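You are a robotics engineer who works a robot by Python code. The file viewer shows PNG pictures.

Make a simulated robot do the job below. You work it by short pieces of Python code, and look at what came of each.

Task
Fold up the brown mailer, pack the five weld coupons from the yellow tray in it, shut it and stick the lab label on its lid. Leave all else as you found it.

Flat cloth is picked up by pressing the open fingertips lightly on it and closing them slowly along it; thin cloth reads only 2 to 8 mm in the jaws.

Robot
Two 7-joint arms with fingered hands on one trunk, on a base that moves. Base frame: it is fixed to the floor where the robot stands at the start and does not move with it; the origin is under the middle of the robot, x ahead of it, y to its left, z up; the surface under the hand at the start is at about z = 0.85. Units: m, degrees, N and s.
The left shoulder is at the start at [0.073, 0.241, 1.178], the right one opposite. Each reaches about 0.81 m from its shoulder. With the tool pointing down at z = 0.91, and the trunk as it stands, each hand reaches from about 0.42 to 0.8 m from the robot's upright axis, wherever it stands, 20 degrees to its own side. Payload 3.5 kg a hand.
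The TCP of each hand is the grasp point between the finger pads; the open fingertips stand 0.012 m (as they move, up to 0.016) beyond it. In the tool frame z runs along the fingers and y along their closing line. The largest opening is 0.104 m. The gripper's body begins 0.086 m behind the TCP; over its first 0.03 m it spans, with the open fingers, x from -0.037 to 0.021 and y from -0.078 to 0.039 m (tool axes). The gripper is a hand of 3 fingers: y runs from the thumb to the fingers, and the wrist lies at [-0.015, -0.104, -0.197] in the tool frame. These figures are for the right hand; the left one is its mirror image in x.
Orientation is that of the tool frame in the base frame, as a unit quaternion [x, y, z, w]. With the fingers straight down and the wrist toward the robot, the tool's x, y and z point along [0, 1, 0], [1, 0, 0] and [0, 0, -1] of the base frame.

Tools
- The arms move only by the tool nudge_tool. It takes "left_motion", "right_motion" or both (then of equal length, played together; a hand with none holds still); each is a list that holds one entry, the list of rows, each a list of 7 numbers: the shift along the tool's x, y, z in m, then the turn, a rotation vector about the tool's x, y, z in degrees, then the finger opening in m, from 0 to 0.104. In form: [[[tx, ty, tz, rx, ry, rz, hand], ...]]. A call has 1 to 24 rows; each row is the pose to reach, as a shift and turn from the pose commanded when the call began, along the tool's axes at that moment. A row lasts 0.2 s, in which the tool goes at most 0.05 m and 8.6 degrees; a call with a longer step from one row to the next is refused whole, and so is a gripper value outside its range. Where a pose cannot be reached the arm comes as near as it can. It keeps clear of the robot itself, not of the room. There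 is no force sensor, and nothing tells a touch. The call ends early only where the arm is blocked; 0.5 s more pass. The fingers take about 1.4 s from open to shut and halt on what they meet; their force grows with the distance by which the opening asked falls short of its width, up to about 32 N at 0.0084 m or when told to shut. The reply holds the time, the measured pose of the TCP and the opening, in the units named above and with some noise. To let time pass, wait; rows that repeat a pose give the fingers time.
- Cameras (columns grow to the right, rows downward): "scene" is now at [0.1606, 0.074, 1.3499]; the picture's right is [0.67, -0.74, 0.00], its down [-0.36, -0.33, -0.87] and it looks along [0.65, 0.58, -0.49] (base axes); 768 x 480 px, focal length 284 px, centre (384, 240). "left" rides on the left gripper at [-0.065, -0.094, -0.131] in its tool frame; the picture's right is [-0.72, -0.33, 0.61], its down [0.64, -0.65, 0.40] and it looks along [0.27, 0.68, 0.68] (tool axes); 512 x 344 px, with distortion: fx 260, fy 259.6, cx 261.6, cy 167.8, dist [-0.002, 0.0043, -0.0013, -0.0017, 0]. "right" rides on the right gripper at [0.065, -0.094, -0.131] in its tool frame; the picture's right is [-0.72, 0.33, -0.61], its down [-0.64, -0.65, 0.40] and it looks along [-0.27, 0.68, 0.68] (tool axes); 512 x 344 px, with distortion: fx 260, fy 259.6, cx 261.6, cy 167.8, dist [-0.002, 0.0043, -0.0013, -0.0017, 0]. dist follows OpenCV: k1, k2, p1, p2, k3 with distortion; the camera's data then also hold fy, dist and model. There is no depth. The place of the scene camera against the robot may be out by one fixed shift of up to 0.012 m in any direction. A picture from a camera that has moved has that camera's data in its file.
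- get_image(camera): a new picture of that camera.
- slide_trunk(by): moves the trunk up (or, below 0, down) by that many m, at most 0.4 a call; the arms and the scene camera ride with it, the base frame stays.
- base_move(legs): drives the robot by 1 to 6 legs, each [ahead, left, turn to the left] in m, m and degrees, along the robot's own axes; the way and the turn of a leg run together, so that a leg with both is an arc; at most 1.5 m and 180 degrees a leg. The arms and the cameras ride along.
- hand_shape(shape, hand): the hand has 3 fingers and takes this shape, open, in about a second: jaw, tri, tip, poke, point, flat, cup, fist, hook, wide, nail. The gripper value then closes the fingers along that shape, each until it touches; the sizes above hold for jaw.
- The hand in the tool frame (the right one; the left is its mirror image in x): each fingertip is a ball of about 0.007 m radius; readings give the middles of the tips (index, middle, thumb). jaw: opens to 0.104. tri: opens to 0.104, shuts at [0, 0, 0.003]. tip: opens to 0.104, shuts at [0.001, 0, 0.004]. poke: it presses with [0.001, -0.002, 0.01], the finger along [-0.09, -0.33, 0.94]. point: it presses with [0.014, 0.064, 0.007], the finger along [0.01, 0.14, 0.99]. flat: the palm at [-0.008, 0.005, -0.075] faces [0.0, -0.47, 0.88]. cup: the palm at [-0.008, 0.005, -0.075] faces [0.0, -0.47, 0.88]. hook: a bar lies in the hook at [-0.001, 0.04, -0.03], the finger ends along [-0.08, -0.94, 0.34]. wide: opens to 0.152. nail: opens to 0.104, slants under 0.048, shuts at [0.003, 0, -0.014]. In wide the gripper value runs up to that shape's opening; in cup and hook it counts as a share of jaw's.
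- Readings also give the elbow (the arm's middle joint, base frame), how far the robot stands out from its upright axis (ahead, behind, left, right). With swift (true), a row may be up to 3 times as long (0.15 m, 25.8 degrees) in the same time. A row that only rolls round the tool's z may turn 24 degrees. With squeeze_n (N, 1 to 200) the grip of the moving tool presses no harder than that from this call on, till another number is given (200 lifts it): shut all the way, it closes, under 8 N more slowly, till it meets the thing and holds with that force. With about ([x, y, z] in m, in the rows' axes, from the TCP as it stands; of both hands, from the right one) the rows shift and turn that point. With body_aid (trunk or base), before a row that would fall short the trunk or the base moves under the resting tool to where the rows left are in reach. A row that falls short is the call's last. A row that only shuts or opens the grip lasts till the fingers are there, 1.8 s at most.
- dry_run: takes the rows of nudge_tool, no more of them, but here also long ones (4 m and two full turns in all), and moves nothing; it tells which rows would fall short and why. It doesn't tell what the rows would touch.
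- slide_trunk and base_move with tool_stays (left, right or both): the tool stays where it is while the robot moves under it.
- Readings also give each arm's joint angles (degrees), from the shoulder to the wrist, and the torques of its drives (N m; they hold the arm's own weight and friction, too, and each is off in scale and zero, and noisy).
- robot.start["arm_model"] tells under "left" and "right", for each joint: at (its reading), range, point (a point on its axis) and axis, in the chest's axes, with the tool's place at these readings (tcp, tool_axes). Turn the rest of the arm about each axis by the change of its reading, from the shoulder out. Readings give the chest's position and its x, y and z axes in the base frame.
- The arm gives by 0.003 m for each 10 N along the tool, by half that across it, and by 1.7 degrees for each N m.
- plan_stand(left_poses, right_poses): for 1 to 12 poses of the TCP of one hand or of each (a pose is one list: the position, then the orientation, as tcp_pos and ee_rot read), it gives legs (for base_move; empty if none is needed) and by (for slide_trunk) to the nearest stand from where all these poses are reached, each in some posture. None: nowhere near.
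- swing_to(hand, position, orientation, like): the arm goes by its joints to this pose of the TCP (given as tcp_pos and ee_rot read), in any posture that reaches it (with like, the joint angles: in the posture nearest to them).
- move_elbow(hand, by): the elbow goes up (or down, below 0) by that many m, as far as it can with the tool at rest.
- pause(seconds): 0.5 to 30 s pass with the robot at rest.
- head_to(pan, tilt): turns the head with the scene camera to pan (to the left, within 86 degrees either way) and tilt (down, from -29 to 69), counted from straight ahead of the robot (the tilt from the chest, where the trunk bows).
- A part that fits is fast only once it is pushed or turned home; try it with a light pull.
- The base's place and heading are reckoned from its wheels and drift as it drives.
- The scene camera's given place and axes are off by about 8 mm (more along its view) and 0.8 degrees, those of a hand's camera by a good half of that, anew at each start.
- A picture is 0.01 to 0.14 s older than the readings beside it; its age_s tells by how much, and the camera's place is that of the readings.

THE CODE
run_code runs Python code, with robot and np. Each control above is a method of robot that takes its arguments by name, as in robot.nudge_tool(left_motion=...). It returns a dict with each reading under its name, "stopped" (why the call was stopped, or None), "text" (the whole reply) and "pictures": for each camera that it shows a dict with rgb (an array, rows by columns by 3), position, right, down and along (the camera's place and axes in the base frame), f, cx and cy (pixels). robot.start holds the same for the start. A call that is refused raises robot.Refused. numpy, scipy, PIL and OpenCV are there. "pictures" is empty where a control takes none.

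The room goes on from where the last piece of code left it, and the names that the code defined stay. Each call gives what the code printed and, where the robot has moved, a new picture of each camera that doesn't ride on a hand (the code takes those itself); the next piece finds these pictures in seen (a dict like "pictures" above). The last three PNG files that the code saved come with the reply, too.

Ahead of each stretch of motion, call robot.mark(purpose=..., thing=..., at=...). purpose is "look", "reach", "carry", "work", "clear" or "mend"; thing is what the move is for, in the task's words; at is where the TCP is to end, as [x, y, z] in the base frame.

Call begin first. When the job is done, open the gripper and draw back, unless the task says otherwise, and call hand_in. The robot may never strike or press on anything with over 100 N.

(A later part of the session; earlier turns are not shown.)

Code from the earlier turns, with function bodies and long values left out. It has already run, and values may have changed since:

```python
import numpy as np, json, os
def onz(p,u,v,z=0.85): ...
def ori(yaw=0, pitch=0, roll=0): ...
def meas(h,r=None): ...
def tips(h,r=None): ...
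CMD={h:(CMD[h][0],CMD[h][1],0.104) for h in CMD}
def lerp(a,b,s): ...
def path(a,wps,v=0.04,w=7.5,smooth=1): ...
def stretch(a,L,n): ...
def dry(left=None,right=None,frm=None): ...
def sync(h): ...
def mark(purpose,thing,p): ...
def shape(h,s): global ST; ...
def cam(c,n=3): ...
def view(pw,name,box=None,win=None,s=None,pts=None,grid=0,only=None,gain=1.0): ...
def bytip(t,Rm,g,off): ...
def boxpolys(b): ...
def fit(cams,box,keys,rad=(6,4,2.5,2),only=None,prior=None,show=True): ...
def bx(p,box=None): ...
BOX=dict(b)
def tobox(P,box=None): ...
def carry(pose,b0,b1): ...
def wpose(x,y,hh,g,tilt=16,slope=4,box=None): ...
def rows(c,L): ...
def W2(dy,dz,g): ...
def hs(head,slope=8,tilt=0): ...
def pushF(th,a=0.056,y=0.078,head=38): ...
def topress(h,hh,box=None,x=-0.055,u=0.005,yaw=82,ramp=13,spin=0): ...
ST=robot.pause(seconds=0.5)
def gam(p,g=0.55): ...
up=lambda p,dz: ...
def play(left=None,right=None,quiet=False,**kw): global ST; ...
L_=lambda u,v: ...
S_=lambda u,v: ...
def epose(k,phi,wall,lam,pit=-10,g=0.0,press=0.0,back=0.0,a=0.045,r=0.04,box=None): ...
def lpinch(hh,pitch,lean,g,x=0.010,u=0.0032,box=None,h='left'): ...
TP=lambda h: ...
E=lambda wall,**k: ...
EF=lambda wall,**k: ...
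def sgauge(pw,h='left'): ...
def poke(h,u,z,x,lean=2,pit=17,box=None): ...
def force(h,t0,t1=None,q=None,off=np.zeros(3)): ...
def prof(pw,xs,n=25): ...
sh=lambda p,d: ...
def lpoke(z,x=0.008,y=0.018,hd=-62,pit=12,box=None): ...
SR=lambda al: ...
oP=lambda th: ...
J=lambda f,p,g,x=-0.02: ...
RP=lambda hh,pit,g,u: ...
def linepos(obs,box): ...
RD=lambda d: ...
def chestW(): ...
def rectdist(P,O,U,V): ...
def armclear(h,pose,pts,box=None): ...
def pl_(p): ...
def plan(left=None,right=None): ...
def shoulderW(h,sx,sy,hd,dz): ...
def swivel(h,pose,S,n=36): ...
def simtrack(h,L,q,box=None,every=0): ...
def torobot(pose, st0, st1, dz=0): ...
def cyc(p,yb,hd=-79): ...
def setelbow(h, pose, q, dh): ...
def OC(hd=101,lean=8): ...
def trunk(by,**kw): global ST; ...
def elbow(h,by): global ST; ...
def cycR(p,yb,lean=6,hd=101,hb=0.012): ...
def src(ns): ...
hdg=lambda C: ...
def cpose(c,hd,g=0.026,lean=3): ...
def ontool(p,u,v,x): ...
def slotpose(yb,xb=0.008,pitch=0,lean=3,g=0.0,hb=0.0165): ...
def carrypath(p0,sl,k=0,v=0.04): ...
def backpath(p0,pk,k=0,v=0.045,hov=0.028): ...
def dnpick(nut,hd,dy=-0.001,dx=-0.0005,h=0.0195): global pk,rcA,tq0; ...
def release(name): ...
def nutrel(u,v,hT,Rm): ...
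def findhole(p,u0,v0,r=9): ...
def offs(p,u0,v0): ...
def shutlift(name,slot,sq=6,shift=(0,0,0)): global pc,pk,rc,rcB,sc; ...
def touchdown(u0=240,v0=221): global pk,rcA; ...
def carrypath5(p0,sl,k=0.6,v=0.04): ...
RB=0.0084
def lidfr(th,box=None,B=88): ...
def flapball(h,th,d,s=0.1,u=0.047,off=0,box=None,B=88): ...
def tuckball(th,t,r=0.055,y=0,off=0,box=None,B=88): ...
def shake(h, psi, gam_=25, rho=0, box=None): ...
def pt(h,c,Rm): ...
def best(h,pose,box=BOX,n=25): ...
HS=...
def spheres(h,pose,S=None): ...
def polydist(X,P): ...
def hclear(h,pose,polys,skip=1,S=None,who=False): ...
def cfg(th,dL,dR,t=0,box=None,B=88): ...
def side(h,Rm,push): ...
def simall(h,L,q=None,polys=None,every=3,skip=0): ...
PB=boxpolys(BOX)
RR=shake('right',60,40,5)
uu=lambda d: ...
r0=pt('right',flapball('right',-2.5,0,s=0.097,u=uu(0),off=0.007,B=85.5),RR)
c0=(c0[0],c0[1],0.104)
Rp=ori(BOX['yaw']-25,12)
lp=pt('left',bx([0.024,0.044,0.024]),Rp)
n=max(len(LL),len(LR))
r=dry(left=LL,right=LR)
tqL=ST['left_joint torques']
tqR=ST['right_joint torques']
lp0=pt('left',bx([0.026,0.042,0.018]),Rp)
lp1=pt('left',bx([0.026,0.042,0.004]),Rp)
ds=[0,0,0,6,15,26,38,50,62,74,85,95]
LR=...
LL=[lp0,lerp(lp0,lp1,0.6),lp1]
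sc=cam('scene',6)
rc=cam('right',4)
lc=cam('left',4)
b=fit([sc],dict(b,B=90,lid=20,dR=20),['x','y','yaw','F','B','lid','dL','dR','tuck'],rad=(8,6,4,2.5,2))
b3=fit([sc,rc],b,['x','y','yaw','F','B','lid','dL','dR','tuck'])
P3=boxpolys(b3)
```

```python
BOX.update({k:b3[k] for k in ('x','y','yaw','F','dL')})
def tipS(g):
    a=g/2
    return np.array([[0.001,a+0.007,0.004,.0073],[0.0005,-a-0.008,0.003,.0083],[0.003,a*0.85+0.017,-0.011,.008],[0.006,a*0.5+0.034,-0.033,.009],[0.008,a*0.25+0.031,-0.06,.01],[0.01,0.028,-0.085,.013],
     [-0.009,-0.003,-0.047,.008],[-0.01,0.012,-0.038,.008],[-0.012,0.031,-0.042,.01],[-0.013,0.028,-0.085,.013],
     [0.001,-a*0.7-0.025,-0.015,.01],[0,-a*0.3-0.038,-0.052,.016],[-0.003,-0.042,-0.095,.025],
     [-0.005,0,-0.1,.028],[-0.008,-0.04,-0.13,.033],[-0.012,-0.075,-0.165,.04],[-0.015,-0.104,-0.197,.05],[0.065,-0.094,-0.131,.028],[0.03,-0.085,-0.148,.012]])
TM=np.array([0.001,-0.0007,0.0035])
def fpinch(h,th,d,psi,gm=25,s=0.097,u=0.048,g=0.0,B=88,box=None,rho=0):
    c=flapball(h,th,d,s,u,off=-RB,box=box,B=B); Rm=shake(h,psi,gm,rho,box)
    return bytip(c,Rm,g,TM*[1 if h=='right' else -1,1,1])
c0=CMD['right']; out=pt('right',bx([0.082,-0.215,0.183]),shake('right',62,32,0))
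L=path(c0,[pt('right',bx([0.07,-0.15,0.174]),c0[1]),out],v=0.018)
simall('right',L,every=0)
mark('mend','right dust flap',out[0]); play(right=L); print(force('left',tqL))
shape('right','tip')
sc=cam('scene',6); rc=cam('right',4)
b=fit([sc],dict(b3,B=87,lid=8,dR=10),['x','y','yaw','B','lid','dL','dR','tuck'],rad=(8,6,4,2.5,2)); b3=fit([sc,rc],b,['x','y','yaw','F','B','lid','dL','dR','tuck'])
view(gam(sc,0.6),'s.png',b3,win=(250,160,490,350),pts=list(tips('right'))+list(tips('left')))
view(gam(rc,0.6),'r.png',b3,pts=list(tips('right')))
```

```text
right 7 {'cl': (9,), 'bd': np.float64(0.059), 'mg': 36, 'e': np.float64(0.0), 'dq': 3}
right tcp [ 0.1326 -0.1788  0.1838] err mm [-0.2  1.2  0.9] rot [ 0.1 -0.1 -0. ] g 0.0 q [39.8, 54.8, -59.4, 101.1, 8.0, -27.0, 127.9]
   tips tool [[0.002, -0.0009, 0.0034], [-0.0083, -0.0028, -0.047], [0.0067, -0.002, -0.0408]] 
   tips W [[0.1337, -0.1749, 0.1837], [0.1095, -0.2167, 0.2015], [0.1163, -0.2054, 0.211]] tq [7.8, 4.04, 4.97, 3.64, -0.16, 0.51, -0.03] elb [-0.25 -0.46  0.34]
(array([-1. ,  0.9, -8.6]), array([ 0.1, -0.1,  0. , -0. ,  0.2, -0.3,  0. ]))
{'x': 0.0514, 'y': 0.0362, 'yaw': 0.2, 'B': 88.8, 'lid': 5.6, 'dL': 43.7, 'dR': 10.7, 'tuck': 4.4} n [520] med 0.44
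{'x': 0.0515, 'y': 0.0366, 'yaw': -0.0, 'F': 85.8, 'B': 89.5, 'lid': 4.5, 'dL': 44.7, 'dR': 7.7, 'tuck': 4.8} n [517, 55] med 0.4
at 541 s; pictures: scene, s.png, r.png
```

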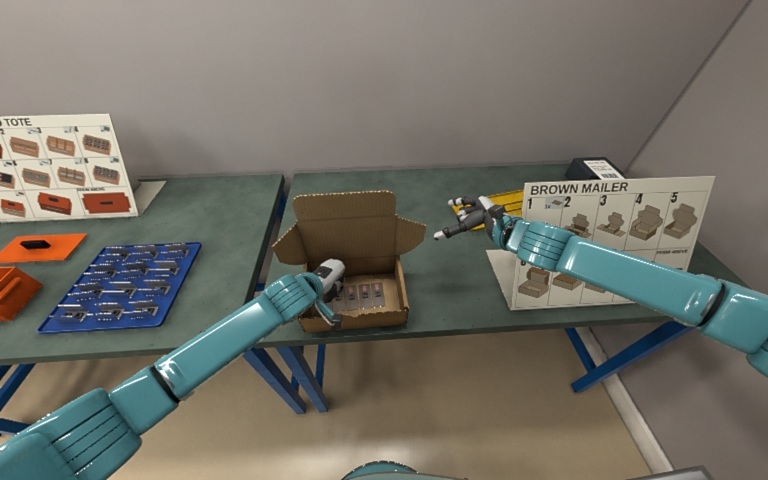

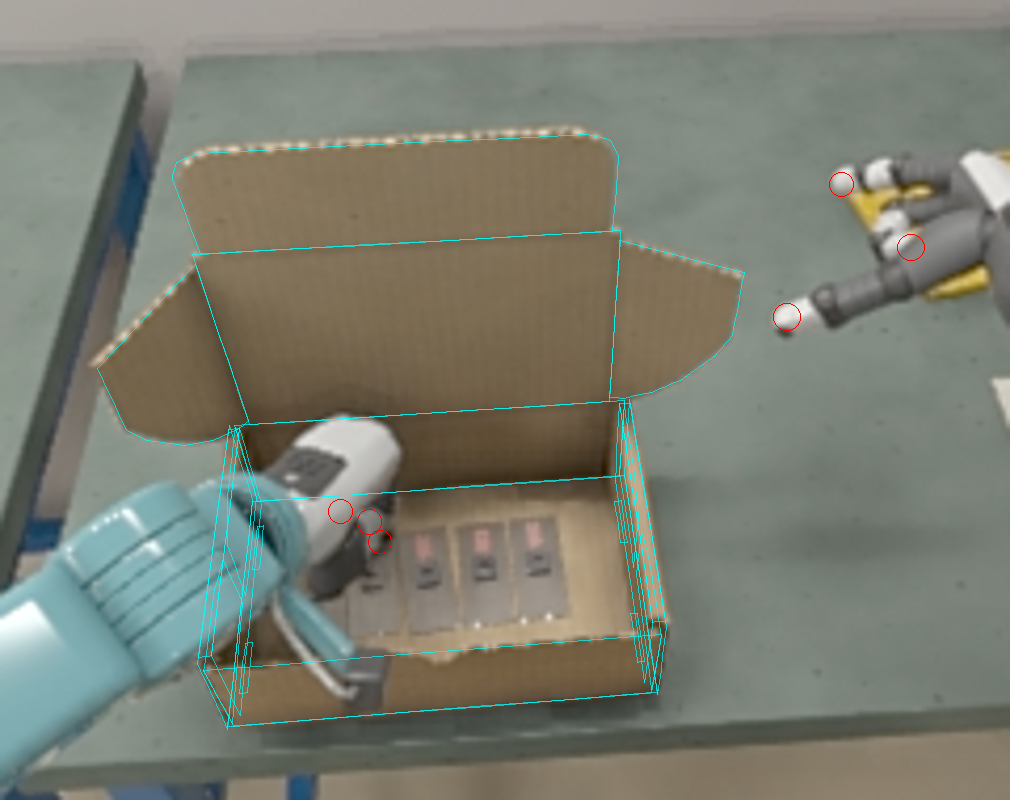

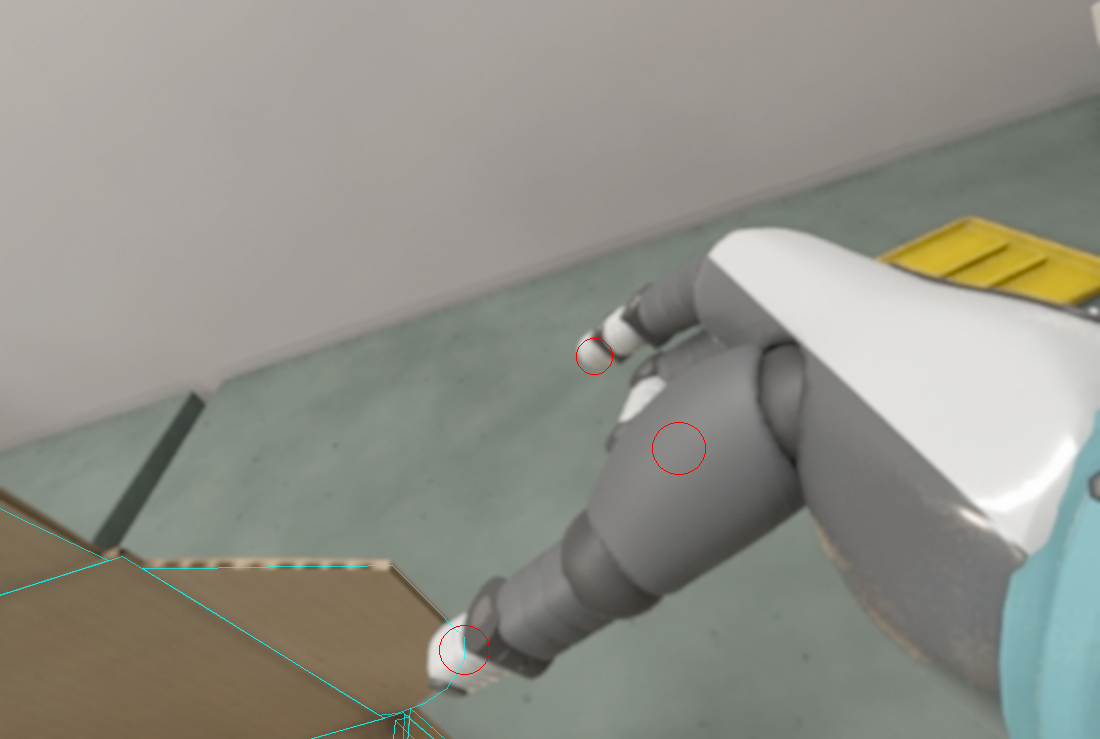

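```python
BOX.update(x=0.0515,y=0.0365,yaw=0.1,B=89,lid=5.5,dR=9,dL=44,tuck=4); PB=boxpolys(BOX)
c0=CMD['right']
g0=fpinch('right',4.5,9,62,30,g=0.035,B=89); pre=(fpinch('right',4.5,9,62,30,u=0.085,g=0.05,B=89))
L=path(c0,[pre,g0],v=0.016); print(len(L),[hclear('right',p,PB,0,tipS(p[2]),True) for p in L])
gc=(g0[0],g0[1],0.0)
fold=[fpinch('right',4.5-2.5*k,9+83*k,62-38*k,30-4*k,B=89) for k in np.linspace(0,1,11)[1:]]
print([hclear('right',p,boxpolys(cfg(4.5-2.5*k,44,9+83*k,B=89)),2,tipS(0.002),True) for p,k in zip(fold,np.linspace(0,1,11)[1:])])
simall('right',L+fold,every=3)
XL,rL=spheres('left',CMD['left']); XR,rR=spheres('right',fold[-1],tipS(0)); print('hands',(np.linalg.norm(XL[:,None]-XR[None],axis=2)-rL[:,None]-rR[None]).min())
r=dry(right=L+fold)
if 'every row' in r['text']:
    mark('reach','right dust flap',g0[0])
    play(right=L+[gc]*4,squeeze_n=9)
    sc=cam('scene',6); rc=cam('right',4)
    b=fit([sc],BOX,['x','y','yaw','B','lid','dL','dR'])
    view(gam(sc,0.6),'s.png',b,win=(250,160,490,350),pts=list(tips('right'))+list(tips('left')))
    view(gam(rc,0.6),'r.png',b,pts=list(tips('right')))
```

```text
6 [(0.0224, 'dR', 1), (0.0224, 'dR', 1), (0.02, 'dR', 1), (0.0188, 'dR', 1), (0.0165, 'dR', 1), (0.0141, 'dR', 1)]
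[(0.0065, 'dR', 2), (0.0076, 'dR', 2), (0.0086, 'dR', 2), (0.0095, 'dR', 2), (0.0103, 'dR', 2), (0.0111, 'dR', 2), (0.01, 'dR', 10), (0.0088, 'dR', 10), (0.0076, 'dR', 10), (0.0065, 'dR', 10)]
    0 [ 0.124 -0.172  0.179] [ 37  54 -58 103   5 -28 130] elb [-0.26 -0.45  0.33] 0.068 (9,)
    3 [ 0.107 -0.143  0.171] [ 32  51 -55 106  -2 -31 133] elb [-0.27 -0.44  0.31] 0.098 (9,)
    6 [ 0.104 -0.117  0.171] [ 30  45 -54 108  -7 -40 134] elb [-0.27 -0.42  0.28] 0.126 (9,)
    9 [ 0.087 -0.107  0.17 ] [ 23  38 -51 113 -20 -56 139] elb [-0.28 -0.39  0.25] 0.153 (9,)
    12 [ 0.075 -0.089  0.17 ] [ 20  27 -51 113 -32 -70 142] elb [-0.29 -0.34  0.22] 0.186 (9,)
    15 [ 0.072 -0.068  0.17 ] [ 20  15 -53 107 -43 -82 146] elb [-0.29 -0.28  0.2 ] 0.22 (9,)
right 16 {'cl': (9,), 'bd': np.float64(0.068), 'mg': 26, 'e': np.float64(0.0), 'dq': 6}
hands 0.10727404959412676
every row is in reach
right fingertips at the last pose, as now bent (base frame): [[0.298, 0.5, 1.021], [0.22, 0.508, 1.034], [0.212, 0.581, 1.021]]
right tcp [ 0.1098 -0.1178  0.1719] err mm [-0.9  0.9  0.4] rot [0.1 0.3 0.2] g 0.0 q [33.5, 46.9, -56.3, 105.1, -2.1, -34.2, 131.4]
   tips tool [[0.0012, 0.0034, 0.0036], [-0.0094, -0.0048, -0.0532], [-0.0002, -0.0074, 0.0029]] 
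   tips W [[0.1145, -0.1161, 0.1711], [0.082, -0.1606, 0.1904], [0.1043, -0.1123, 0.1703]] tq [8.11, 3.77, 5.43, 5.07, -0.39, 0.81, 0.05] elb [-0.26 -0.43  0.3 ]
{'x': 0.0515, 'y': 0.0359, 'yaw': 0.2, 'B': 88.8, 'lid': 5.6, 'dL': 43.6, 'dR': 15.1} n [520] med 0.38
at 545 s; pictures: scene, s.png, r.png
```

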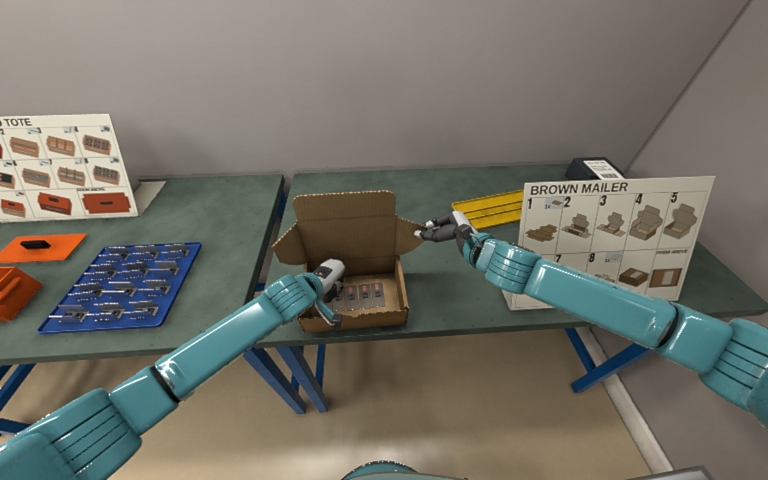

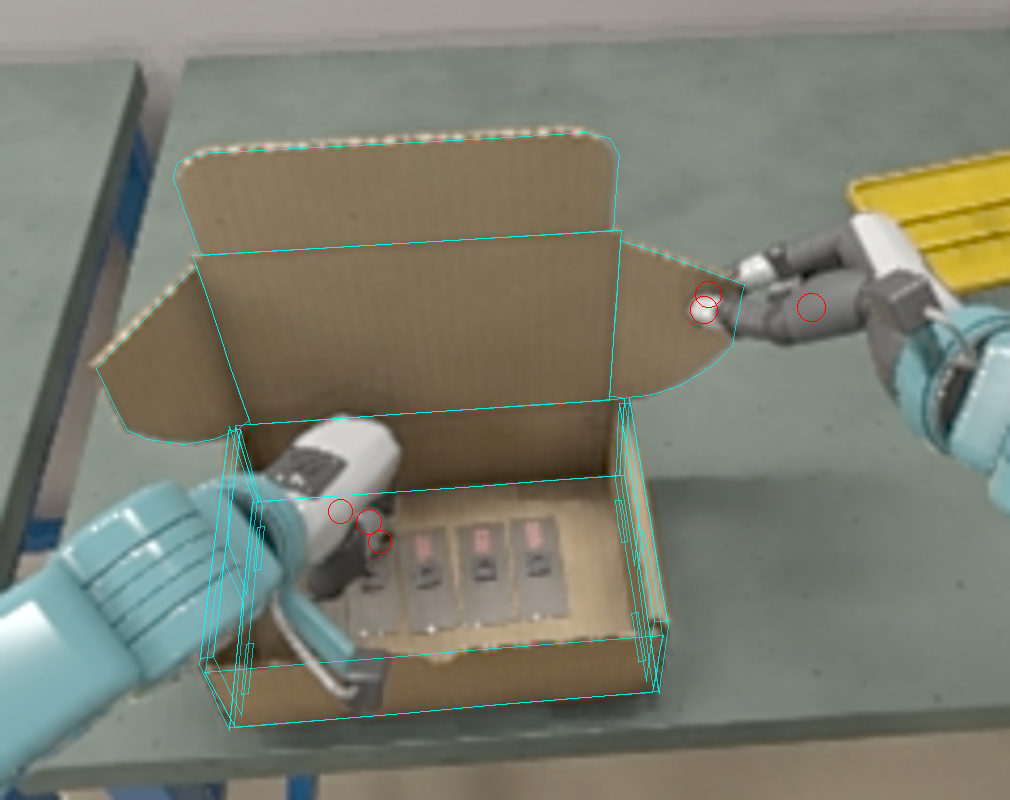

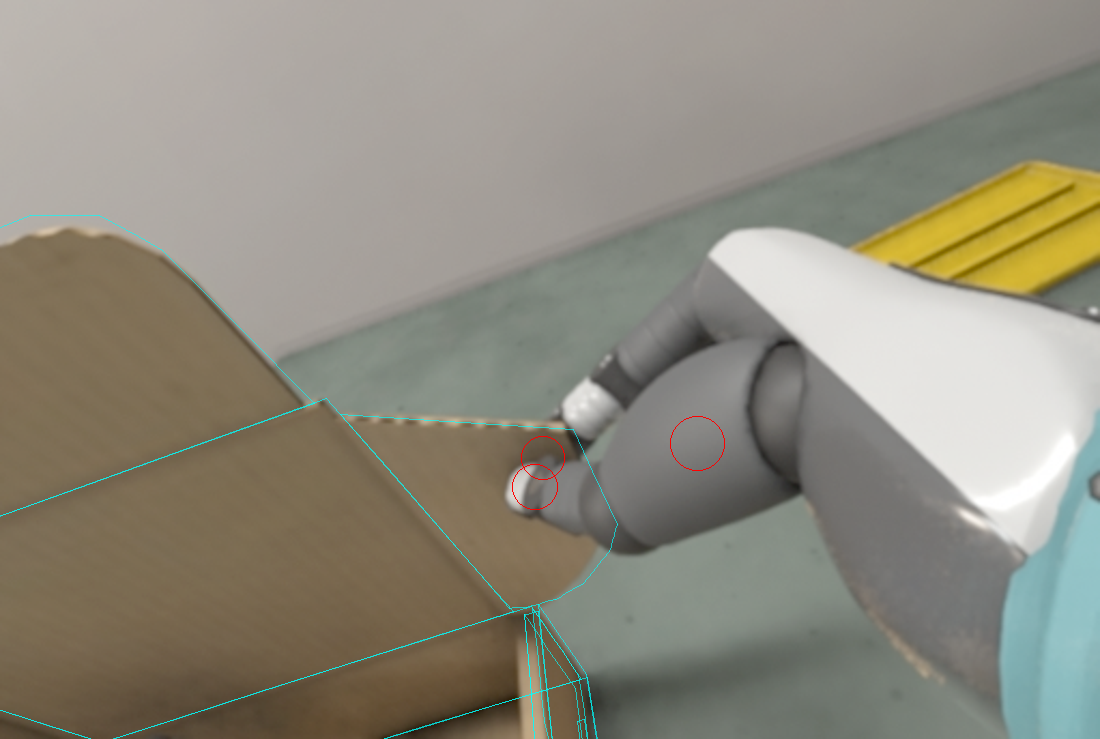

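```python
ks=np.linspace(0,1,11)[1:]
fold=[fpinch('right',4.5-1.5*k,13+77*k,62-42*k,30-4*k,B=89) for k in ks]
lp2=up(CMD['left'],-0.0035); tqR=ST['right_joint torques']
mark('work','right dust flap',fold[-1][0])
play(left=[lp2],right=[gc]+fold); print(force('left',tqL),force('right',tqR))
sc=cam('scene',6); rc=cam('right',4)
b=fit([sc],dict(BOX,dR=85,lid=4),['x','y','yaw','B','lid','dL','dR'],rad=(8,6,4,2.5,2))
view(gam(sc,0.6),'s.png',b,win=(250,160,490,350),pts=list(tips('right'))+list(tips('left')))
view(gam(rc,0.6),'r.png',b,pts=list(tips('right')))
```

```text
left tcp [0.082  0.073  0.0134] err mm [ 2.  -3.3 10. ] rot [-0.6 -1.  -0.1] g 0.0002 q [35.2, 17.5, -59.8, 77.2, 8.0, -38.4, 38.5]
   tips tool [[-0.001, 0.004, 0.0045], [0.0095, -0.0033, -0.0463], [-0.0066, -0.0029, -0.0406]] 
   tips W [[0.0862, 0.0702, 0.0099], [0.0729, 0.0871, 0.0577], [0.0684, 0.0716, 0.0523]] tq [3.74, 1.86, 0.34, -0.62, 0.34, -1.13, -0.14] elb [-0.25  0.33  0.24]
right tcp [ 0.07   -0.0707  0.1689] err mm [-0.6 -0.9 -0.6] rot [-0.3 -0.2 -0.2] g 0.0 q [20.3, 12.8, -53.5, 104.5, -45.7, -85.7, 146.8]
   tips tool [[0.0018, 0.0051, 0.0037], [-0.0091, -0.0015, -0.0589], [0.0012, -0.0093, 0.0037]] 
   tips W [[0.0756, -0.0741, 0.1689], [0.0159, -0.0886, 0.1865], [0.0704, -0.0607, 0.1683]] tq [6.11, -2.32, 0.25, 7.41, -0.4, 1.29, -0.02] elb [-0.29 -0.27  0.2 ]
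(array([ -1.8,   0.7, -12.7]), array([ 0.2, -0. , -0.2, -0. ,  0.1, -0.2, -0. ])) (array([-11.4,   9.4,   2.8]), array([-0.1,  0.9, -0. ,  0.7,  0.9,  1. , -0. ]))
{'x': 0.0518, 'y': 0.0382, 'yaw': 0.2, 'B': 89.2, 'lid': 3.2, 'dL': 46.5, 'dR': 98.7} n [375] med 0.48
at 548 s; pictures: scene, s.png, r.png
```

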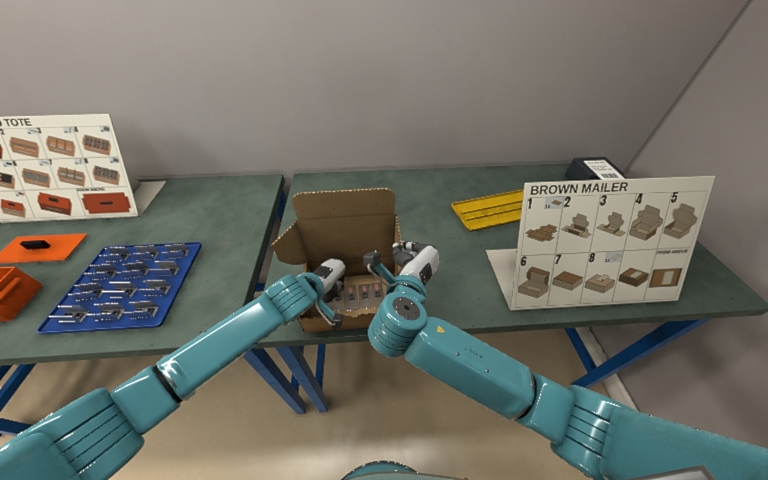

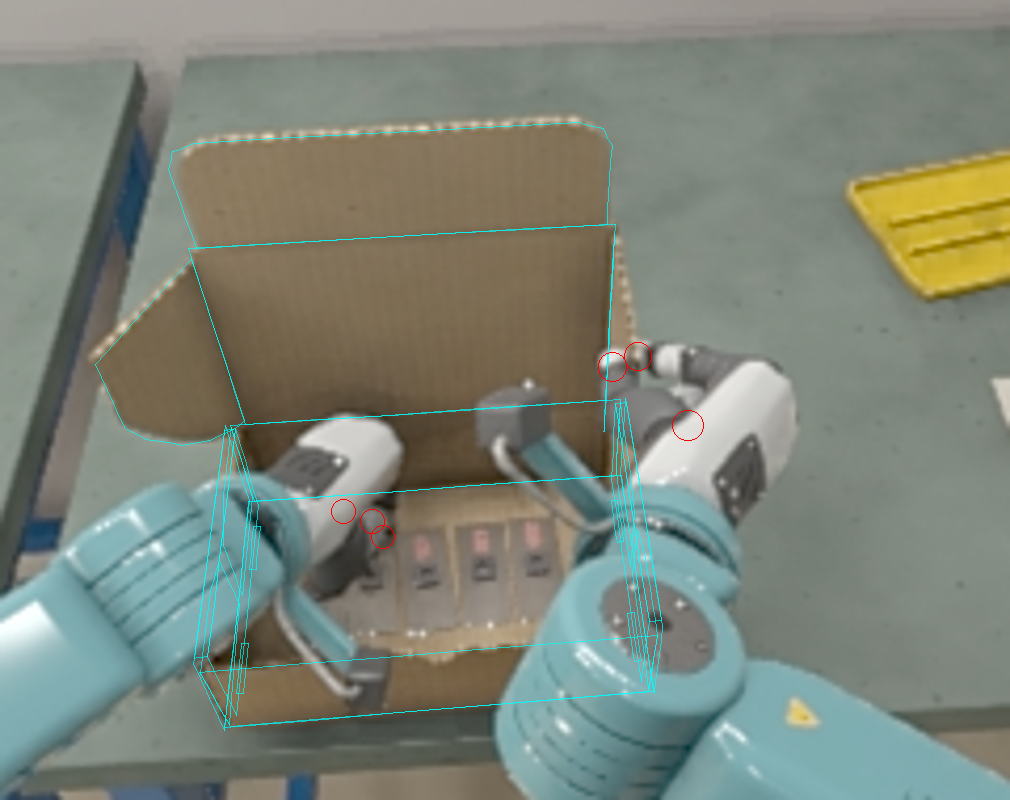

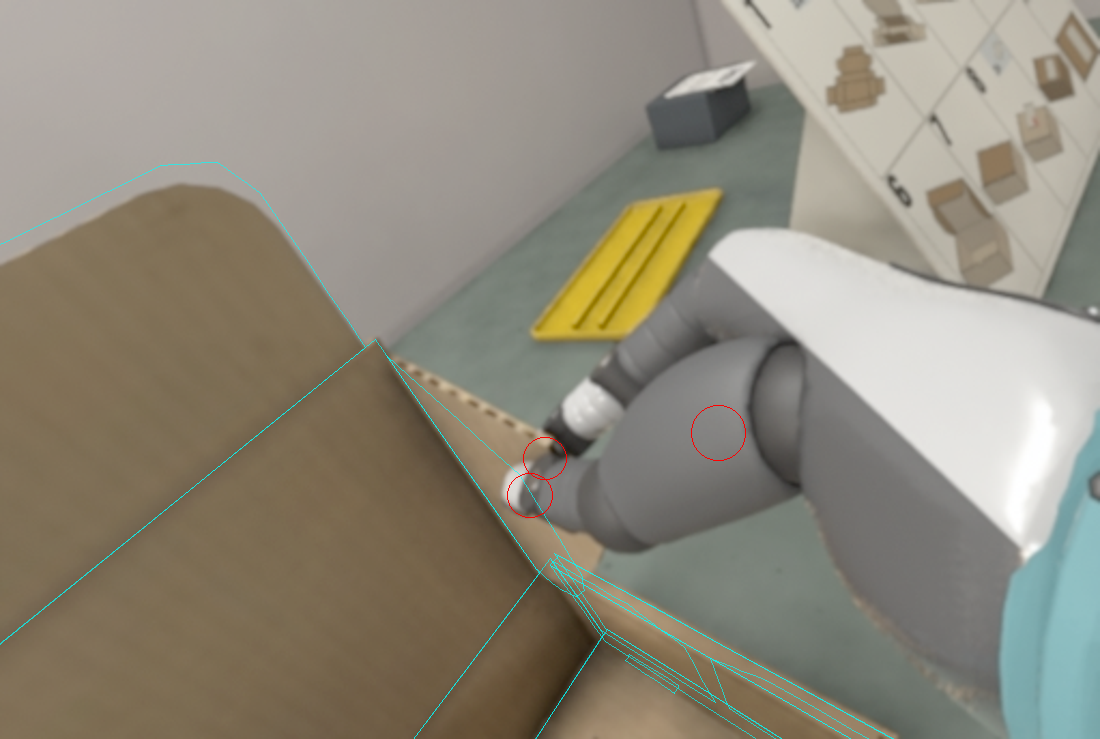

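```python
BOX.update(y=0.0372,dL=45,lid=3.5); 
back=[fpinch('right',3,d,psi,27,B=89) for d,psi in ((76,26),(62,34),(52,40))]
PBk=boxpolys(cfg(3,45,50,B=89))
cL=CMD['left']; preL=fpinch('left',3,45,45,28,u=0.092,g=0.104,B=89)
mid=(bx([-0.01,0.085,0.16]),lerp(cL,preL,0.3)[1],0.104)
LL=[cL,cL,up(cL,0.004),up(cL,0.016)]; LL+=path(LL[-1],[sh(cL,[-0.012,0,0.085]),mid,(bx([-0.03,0.15,0.18]),lerp(cL,preL,0.8)[1],0.104),preL],v=0.035,w=8)
simall('left',LL,polys=PBk,every=2,skip=1)
XR,rR=spheres('right',back[-1],tipS(0))
print('hands',min((np.linalg.norm(spheres('left',p)[0][:,None]-XR[None],axis=2)-HS[:,3][:,None]-rR[None]).min() for p in LL),hclear('left',preL,PBk,0,tipS(0.104),True))
r=dry(left=LL,right=back)
if 'every row' in r['text']:
    mark('reach','left dust flap',preL[0])
    play(left=LL,right=back)
    shape('left','tip')
    sc=cam('scene',6); lc=cam('left',4)
    b=fit([sc],dict(BOX,dR=50),['x','y','yaw','B','lid','dL','dR']); b3=fit([sc,lc],b,['x','y','yaw','B','lid','dL','dR'])
    view(gam(sc,0.6),'s.png',b,win=(220,160,490,350),pts=list(tips('right'))+list(tips('left')))
    view(gam(lc,0.6),'l.png',b,pts=list(tips('left')))
```

```text
0 [0.08  0.076 0.003] [ 35  17 -60  76   9 -38  38] elb [-0.25  0.32  0.24] 0.377 (0.0103, 'B', 7)
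    2 [0.08  0.076 0.007] [ 36  17 -60  77   9 -39  38] elb [-0.25  0.33  0.24] 0.377 (0.0104, 'B', 7)
    4 [0.076 0.076 0.042] [ 37  20 -60  85  11 -46  38] elb [-0.25  0.34  0.25] 0.378 (0.0139, 'lid', 7)
    6 [0.067 0.079 0.087] [ 38  23 -59  95  14 -54  38] elb [-0.25  0.36  0.25] 0.383 (0.0202, 'lid', 7)
    8 [0.055 0.099 0.124] [ 33  28 -52 106  13 -56  47] elb [-0.27  0.38  0.25] 0.404 (0.0324, 'lid', 7)
    10 [0.042 0.122 0.156] [ 27  32 -44 114  12 -57  57] elb [-0.3   0.4   0.24] 0.429 (0.0259, 'dL', 7)
    12 [0.035 0.144 0.167] [ 18  33 -37 119   8 -54  68] elb [-0.34  0.41  0.23] 0.452 (0.0189, 'dL', 7)
    14 [0.028 0.165 0.173] [  9  32 -29 121   4 -50  78] elb [-0.37  0.4   0.22] 0.475 (0.0348, 'dL', 7)
    16 [0.025 0.186 0.178] [  2  29 -22 123   0 -47  87] elb [-0.4   0.39  0.21] 0.496 (0.0428, 'dL', 1)
    18 [0.043 0.202 0.172] [  0  23 -17 118  -1 -43  92] elb [-0.41  0.36  0.2 ] 0.51 (0.0342, 'dL', 1)
    19 [0.054 0.21  0.169] [  0  20 -15 116  -2 -42  95] elb [-0.41  0.35  0.19] 0.516 (0.033, 'dL', 1)
left 20 {'cl': (0.0103, 'B', 7), 'bd': np.float64(0.377), 'mg': 21, 'e': np.float64(0.0001), 'dq': 6}
hands 0.11793548508698928 (0.0561, 'dL', 1)
every row is in reach
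left fingertips at the last pose, as now bent (base frame): [[0.138, 0.793, 1.019], [0.089, 0.806, 1.033], [0.1, 0.801, 1.043]]
right fingertips at the last pose, as now bent (base frame): [[0.281, 0.516, 1.02], [0.246, 0.465, 1.04], [0.268, 0.521, 1.021]]
left tcp [0.055  0.2107 0.169 ] err mm [0.8 0.9 0.3] rot [-0.1  0.1 -0. ] g 0.0002 q [0.3, 21.0, -15.6, 115.8, -2.4, -41.6, 95.9]
   tips tool [[-0.0023, 0.0008, 0.0031], [0.0095, -0.0033, -0.0463], [-0.0066, -0.0029, -0.0406]] 
   tips W [[0.0583, 0.2086, 0.1696], [0.0206, 0.2404, 0.1823], [0.0298, 0.2318, 0.1939]] tq [5.58, 2.52, 2.15, 5.09, -0.36, 0.72, -0.05] elb [-0.41  0.35  0.2 ]
right tcp [ 0.0817 -0.0991  0.1712] err mm [0.1 0.5 1.1] rot [ 0.1  0.1 -0.1] g 0.0 q [20.5, 31.6, -50.3, 112.9, -27.5, -63.8, 141.9]
   tips tool [[0.0007, 0.0038, 0.0038], [-0.0091, -0.0015, -0.0589], [0.0002, -0.0082, 0.0031]] 
   tips W [[0.087, -0.0997, 0.1701], [0.0374, -0.1344, 0.1899], [0.0787, -0.091, 0.17]] tq [6.0, 1.66, 3.11, 6.9, -0.67, 0.45, 0.07] elb [-0.29 -0.37  0.23]
{'x': 0.0523, 'y': 0.0377, 'yaw': 0.8, 'B': 89.3, 'lid': 4.4, 'dL': 43.4, 'dR': 54.1} n [598] med 0.4
{'x': 0.0522, 'y': 0.0382, 'yaw': 0.8, 'B': 88.7, 'lid': 5.0, 'dL': 43.6, 'dR': 62.0} n [602, 81] med 0.41
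at 554 s; pictures: scene, s.png, l.png
```

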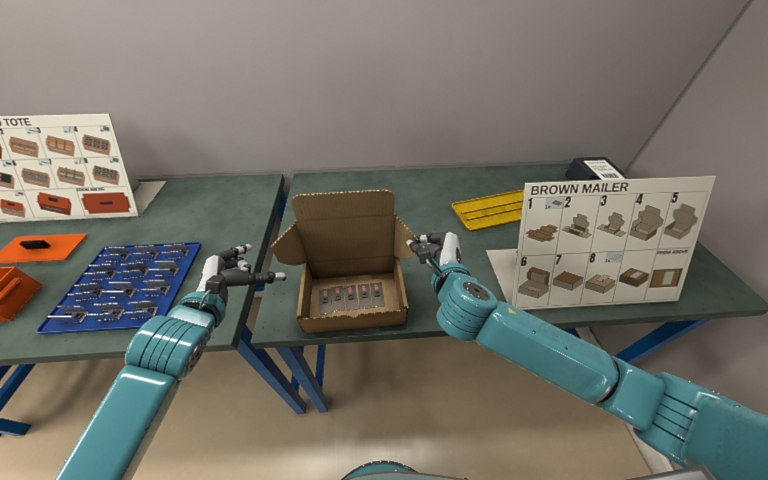

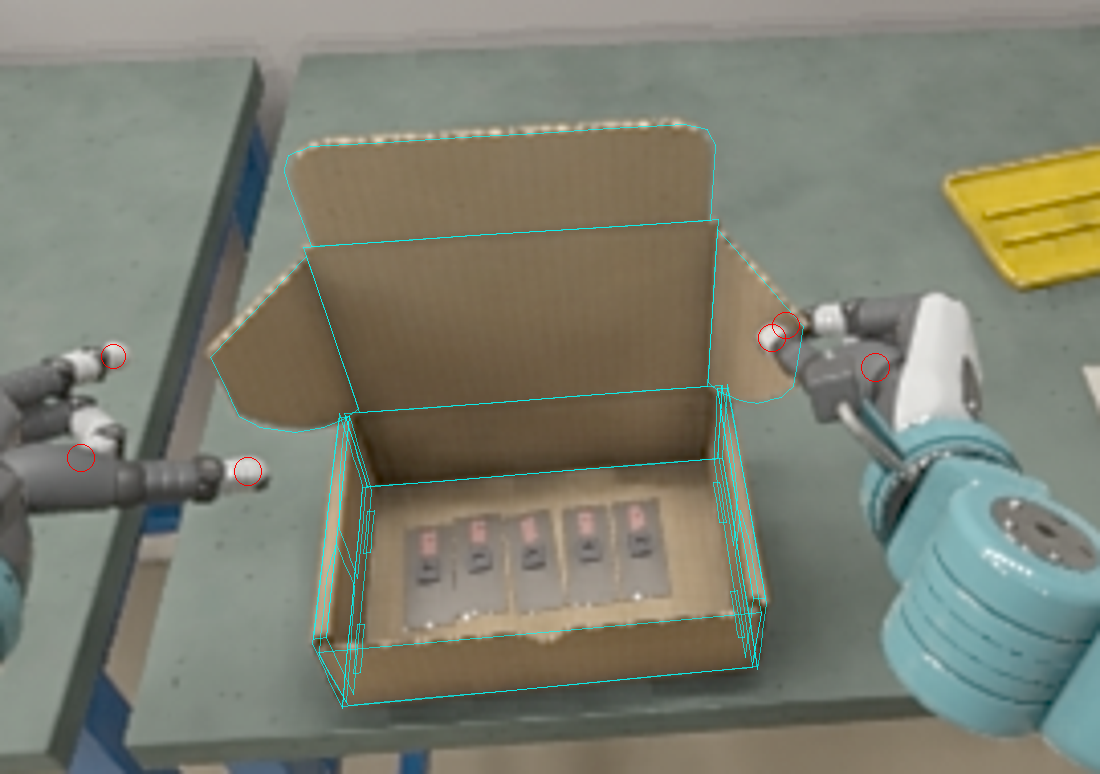

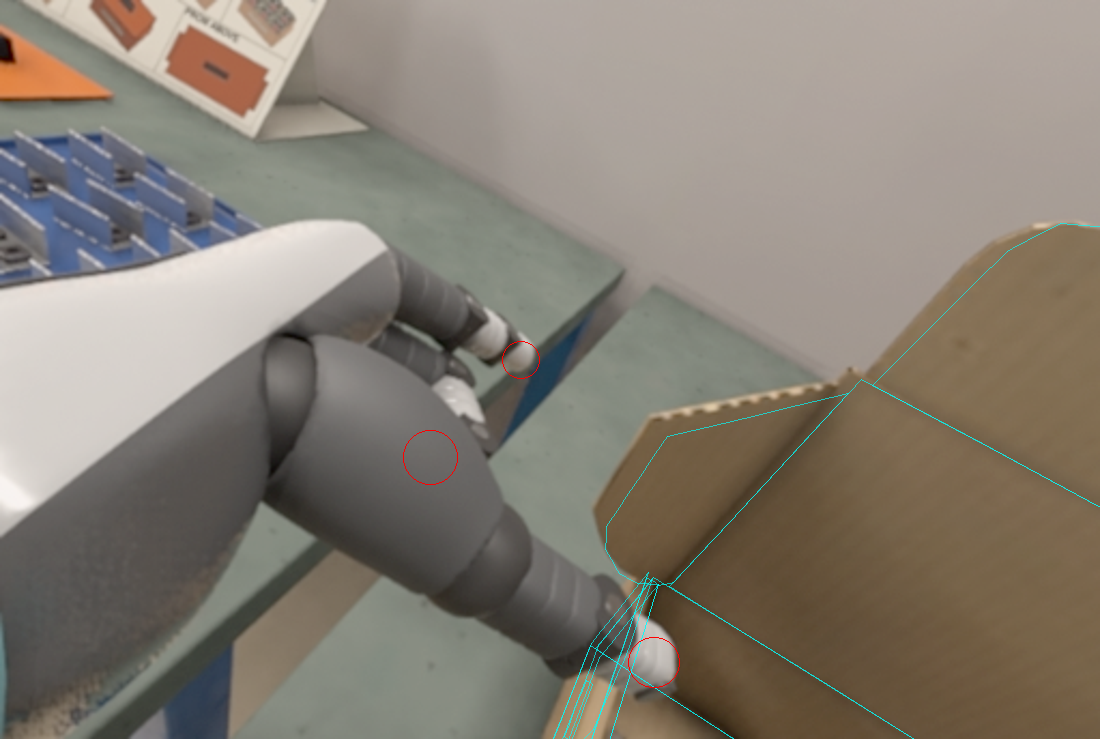

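```python
BOX.update(x=0.0522,y=0.040,yaw=0.8,B=89,lid=4.6,dL=43.5,dR=52); PB=boxpolys(BOX)
cL=CMD['left']; gL=fpinch('left',3.6,43.5,45,27,g=0.03,B=89)
L=path(cL,[fpinch('left',3.6,43.5,45,27,u=0.075,g=0.06,B=89),gL],v=0.011); print(len(L),[hclear('left',p,PB,0,tipS(p[2]),True)[0] for p in L])
mark('reach','left dust flap',gL[0]); gcl=(gL[0],gL[1],0.0)
play(left=L+[gcl]*4,squeeze_n=9)
sc=cam('scene',6); lc=cam('left',4)
b=fit([sc],BOX,['x','y','yaw','B','lid','dL','dR'])
view(gam(sc,0.6),'s.png',b,win=(220,160,490,350),pts=list(tips('right'))+list(tips('left')))
view(gam(lc,0.6),'l.png',b,pts=list(tips('left')))
for h in ('left','right'): print(h,tobox(tips(h)[[0,2]].mean(0)))
# the two-handed part
def both(th,d,psi,gm=26): return [fpinch(h,th,d,psi,gm,B=89.5) for h in ('left','right')]
S2=[(3.5,55,40,27),(3.5,66,35,26),(3.5,77,30,26),(4,88,26,26),(6,97,23,26),(11,102,22,26),(18,102,22,25),(25,102,22,24),(32,102,22,23),(39,101,22,22),(46,100,22,21),(52,99,22,20)]
LLs=[both(*a)[0] for a in S2]; LRs=[both(*a)[1] for a in S2]
for a,pl,pr in zip(S2,LLs,LRs):
    P=boxpolys(cfg(a[0],a[1],a[1],3,B=89.5)); XL,rL=spheres('left',pl,tipS(0)); XR,rR=spheres('right',pr,tipS(0))
    print(a,hclear('right',pr,P,2,tipS(0),True),round(float((np.linalg.norm(XL[:,None]-XR[None],axis=2)-rL[:,None]-rR[None]).min()),3))
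simall('left',LLs,every=4); simall('right',LRs,every=4); r=dry(left=LLs,right=LRs)
```

```text
5 [0.042, 0.0293, 0.0228, 0.0178, 0.0128]
left tcp [0.085  0.1836 0.1709] err mm [0.9 0.8 1. ] rot [-0.2 -0.   0.1] g 0.0 q [5.6, 14.6, -17.6, 110.1, -6.1, -41.8, 95.3]
   tips tool [[-0.0021, 0.0027, 0.004], [0.0093, -0.0037, -0.0538], [0.0007, -0.0099, 0.0031]] 
   tips W [[0.0901, 0.1824, 0.171], [0.045, 0.2173, 0.1869], [0.0799, 0.1748, 0.1689]] tq [6.67, 0.99, 1.6, 5.46, -0.32, 0.81, -0.01] elb [-0.38  0.32  0.19]
{'x': 0.0519, 'y': 0.0381, 'yaw': 0.9, 'B': 89.4, 'lid': 4.3, 'dL': 47.7, 'dR': 60.2} n [590] med 0.41
left [0.03473624 0.13812015 0.16993232]
right [ 0.02979261 -0.13637773  0.17055627]
(3.5, 55, 40, 27) (0.0098, 'dR', 2) 0.182
(3.5, 66, 35, 26) (0.0096, 'dR', 10) 0.146
(3.5, 77, 30, 26) (0.008, 'dR', 10) 0.106
(4, 88, 26, 26) (0.0061, 'dR', 10) 0.07
(6, 97, 23, 26) (0.0045, 'dR', 10) 0.042
(11, 102, 22, 26) (0.0032, 'dR', 10) 0.03
(18, 102, 22, 25) (0.0025, 'dR', 10) 0.031
(25, 102, 22, 24) (0.0019, 'dR', 10) 0.033
(32, 102, 22, 23) (0.0016, 'dR', 10) 0.034
(39, 101, 22, 22) (0.0019, 'dR', 10) 0.037
(46, 100, 22, 21) (0.0026, 'dR', 10) 0.04
(52, 99, 22, 20) (0.0032, 'dR', 10) 0.043
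    0 [0.077 0.175 0.17 ] [  3   8 -17 111 -16 -44  97] elb [-0.39  0.28  0.18] 0.48 (9,)
    4 [0.065 0.141 0.167] [ -4 -17 -16 107 -53 -43 110] elb [-0.42  0.16  0.19] 0.438 (9,)
    8 [0.031 0.136 0.132] [-12 -18 -15 105 -67 -34 125] elb [-0.46  0.15  0.2 ] 0.439 (9,)
    11 [0.016 0.139 0.097] [-14 -17 -13  99 -83 -26 145] elb [-0.47  0.15  0.2 ] 0.441 (9,)
left 12 {'cl': (9,), 'bd': np.float64(0.433), 'mg': 5, 'e': np.float64(0.0), 'dq': 10}
    0 [ 0.081 -0.094  0.17 ] [ 21  31 -51 112 -28 -63 142] elb [-0.29 -0.36  0.23] 0.172 (9,)
    4 [ 0.067 -0.06   0.167] [ 19  13 -53 105 -45 -82 146] elb [-0.29 -0.27  0.2 ] 0.228 (9,)
    8 [ 0.034 -0.057  0.132] [ 14  14 -57 102 -54 -81 156] elb [-0.32 -0.28  0.19] 0.236 (9,)
    11 [ 0.019 -0.059  0.097] [ 11  14 -60  96 -60 -78 166] elb [-0.33 -0.28  0.19] 0.23 (9,)
right 12 {'cl': (9,), 'bd': np.float64(0.172), 'mg': 6, 'e': np.float64(0.0), 'dq': 6}
every row is in reach
left fingertips at the last pose, as now bent (base frame): [[0.129, 0.714, 0.948], [0.071, 0.706, 0.957], [0.127, 0.701, 0.946]]
right fingertips at the last pose, as now bent (base frame): [[0.209, 0.528, 0.948], [0.159, 0.488, 0.96], [0.199, 0.535, 0.947]]
at 558 s; pictures: scene, s.png, l.png
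```

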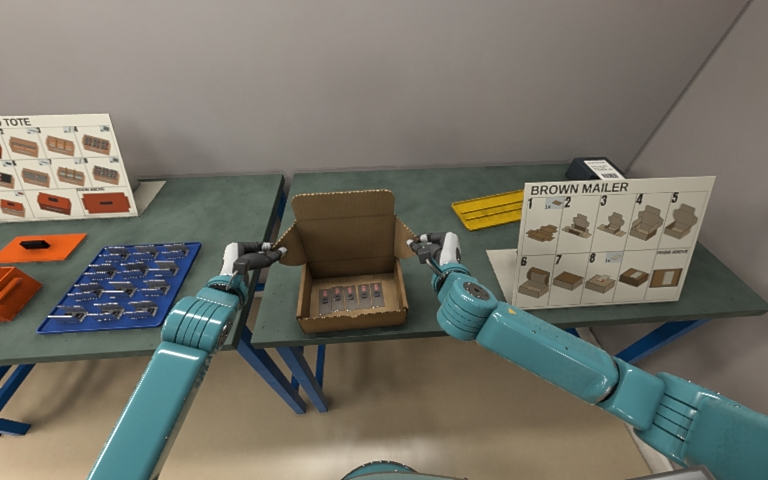

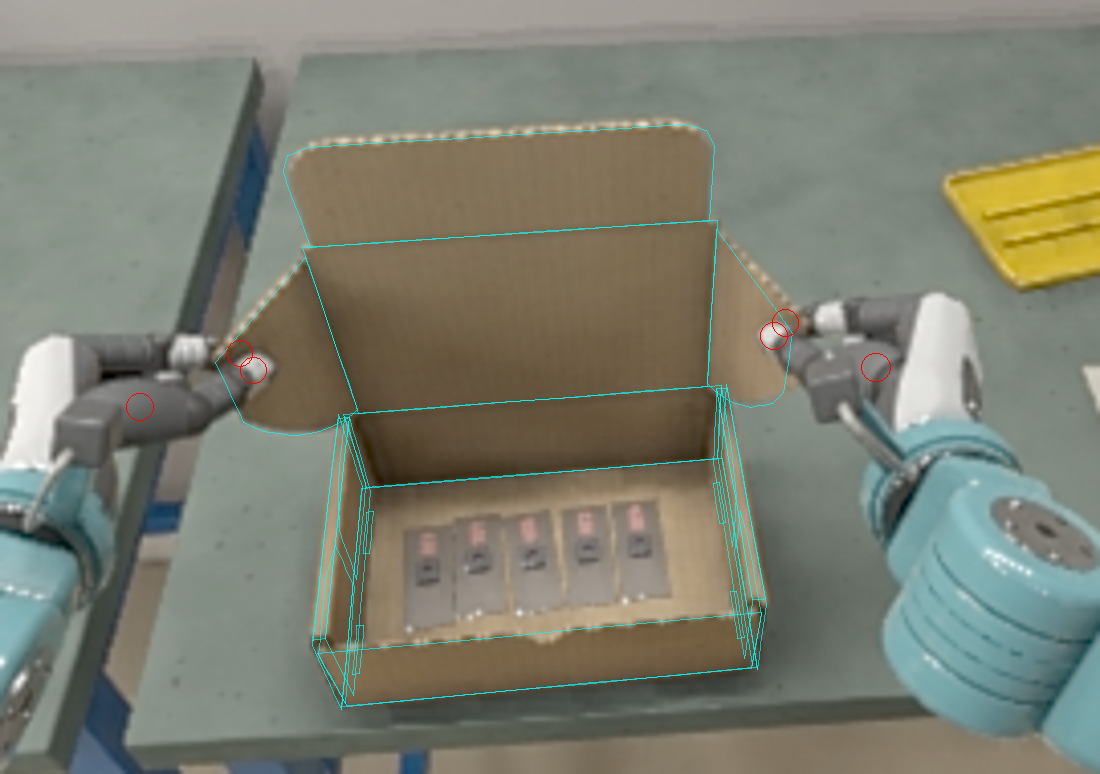

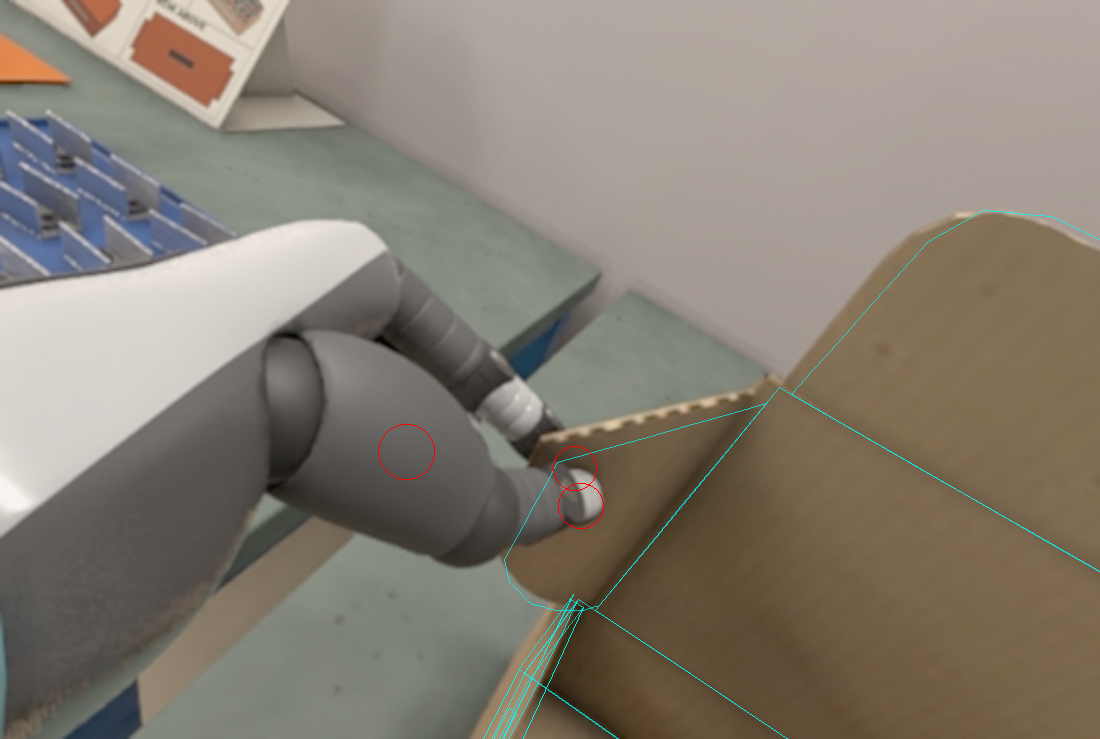

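```python
q1=setelbow('left',CMD['left'],np.array(ST['left_joint angles'],float),0.022); simall('left',LLs,q=q1,every=4)
mark('work','dust flaps of the mailer',LRs[5][0])
elbow('left',0.022)
r=dry(left=LLs,right=LRs)
if 'every row' in r['text']:
    tqL=ST['left_joint torques']; tqR=ST['right_joint torques']
    play(left=LLs[:6],right=LRs[:6]); print(force('left',tqL),force('right',tqR))
    sc=cam('scene',6); lc=cam('left',4); rc=cam('right',4)
    bb=cfg(11,100,100,3,B=89.5); b=fit([sc],bb,['x','y','yaw','lid'])
    view(gam(sc,0.6),'s.png',None,win=(250,170,460,350),pts=list(tips('right'))+list(tips('left')))
    view(gam(lc,0.6),'l.png',b,pts=list(tips('left'))); view(gam(rc,0.6),'r.png',b,pts=list(tips('right')))
    for h in ('left','right'): print(h,tobox(tips(h)[[0,2]].mean(0)))
```

```text
0 [0.077 0.175 0.17 ] [  9  22 -30 111 -21 -49 119] elb [-0.37  0.35  0.2 ] 0.48 (9,)
    4 [0.065 0.141 0.167] [  5   3 -32 107 -49 -61 128] elb [-0.38  0.25  0.18] 0.438 (9,)
    8 [0.031 0.136 0.132] [ -2   3 -34 105 -60 -56 140] elb [-0.42  0.25  0.18] 0.439 (9,)
    11 [0.016 0.139 0.097] [ -5   5 -35  99 -70 -52 155] elb [-0.43  0.26  0.18] 0.441 (9,)
left 12 {'cl': (9,), 'bd': np.float64(0.433), 'mg': 17, 'e': np.float64(0.0), 'dq': 9}
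elbow None [10.6, 25.6, -28.6, 110.1, -12.0, -43.9, 114.2] [-0.362  0.374  0.208]
every row is in reach
left fingertips at the last pose, as now bent (base frame): [[0.129, 0.714, 0.948], [0.067, 0.707, 0.959], [0.127, 0.701, 0.946]]
right fingertips at the last pose, as now bent (base frame): [[0.209, 0.528, 0.948], [0.159, 0.488, 0.96], [0.199, 0.535, 0.947]]
left tcp [0.0582 0.1399 0.164 ] err mm [0.6 3.3 2.6] rot [ 0.5 -0.4  0.6] g 0.0 q [6.6, 5.9, -37.0, 107.4, -50.9, -65.8, 133.4]
   tips tool [[-0.0007, 0.0049, 0.004], [0.0087, -0.0028, -0.0578], [-0.0009, -0.0098, 0.003]] 
   tips W [[0.0636, 0.1431, 0.1629], [0.0049, 0.1568, 0.1813], [0.0576, 0.1296, 0.1634]] tq [5.8, -3.17, -2.66, 4.57, 0.11, 1.39, -0.11] elb [-0.38  0.27  0.18]
right tcp [ 0.0605 -0.0605  0.1642] err mm [ 0.2 -4.1  2.8] rot [-0.5 -0.4 -0.4] g 0.0 q [18.9, 12.8, -54.8, 104.9, -46.8, -84.1, 147.1]
   tips tool [[0.0002, 0.0068, 0.0052], [-0.0091, -0.0015, -0.0589], [0.001, -0.0071, 0.0028]] 
   tips W [[0.0675, -0.065, 0.1622], [0.0072, -0.0807, 0.1817], [0.0605, -0.0528, 0.1638]] tq [4.26, -3.73, -1.32, 6.31, 0.02, 1.55, -0.13] elb [-0.29 -0.27  0.2 ]
(array([ -3.9, -12.1,  -0.4]), array([ 0.2,  2. , -0.7,  0.5,  1.1,  1.2, -0.1])) (array([-1.2, 10.9, -2.1]), array([-0.3,  0.7,  0.3,  0.7,  0.7,  1.2,  0. ]))
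{'x': 0.0521, 'y': 0.0392, 'yaw': 1.9, 'lid': 9.7} n [321] med 0.34
left [0.00975556 0.0962312  0.16317068]
right [ 0.01044814 -0.0990603   0.16299497]
at 560 s; pictures: scene, s.png, l.png, r.png
```

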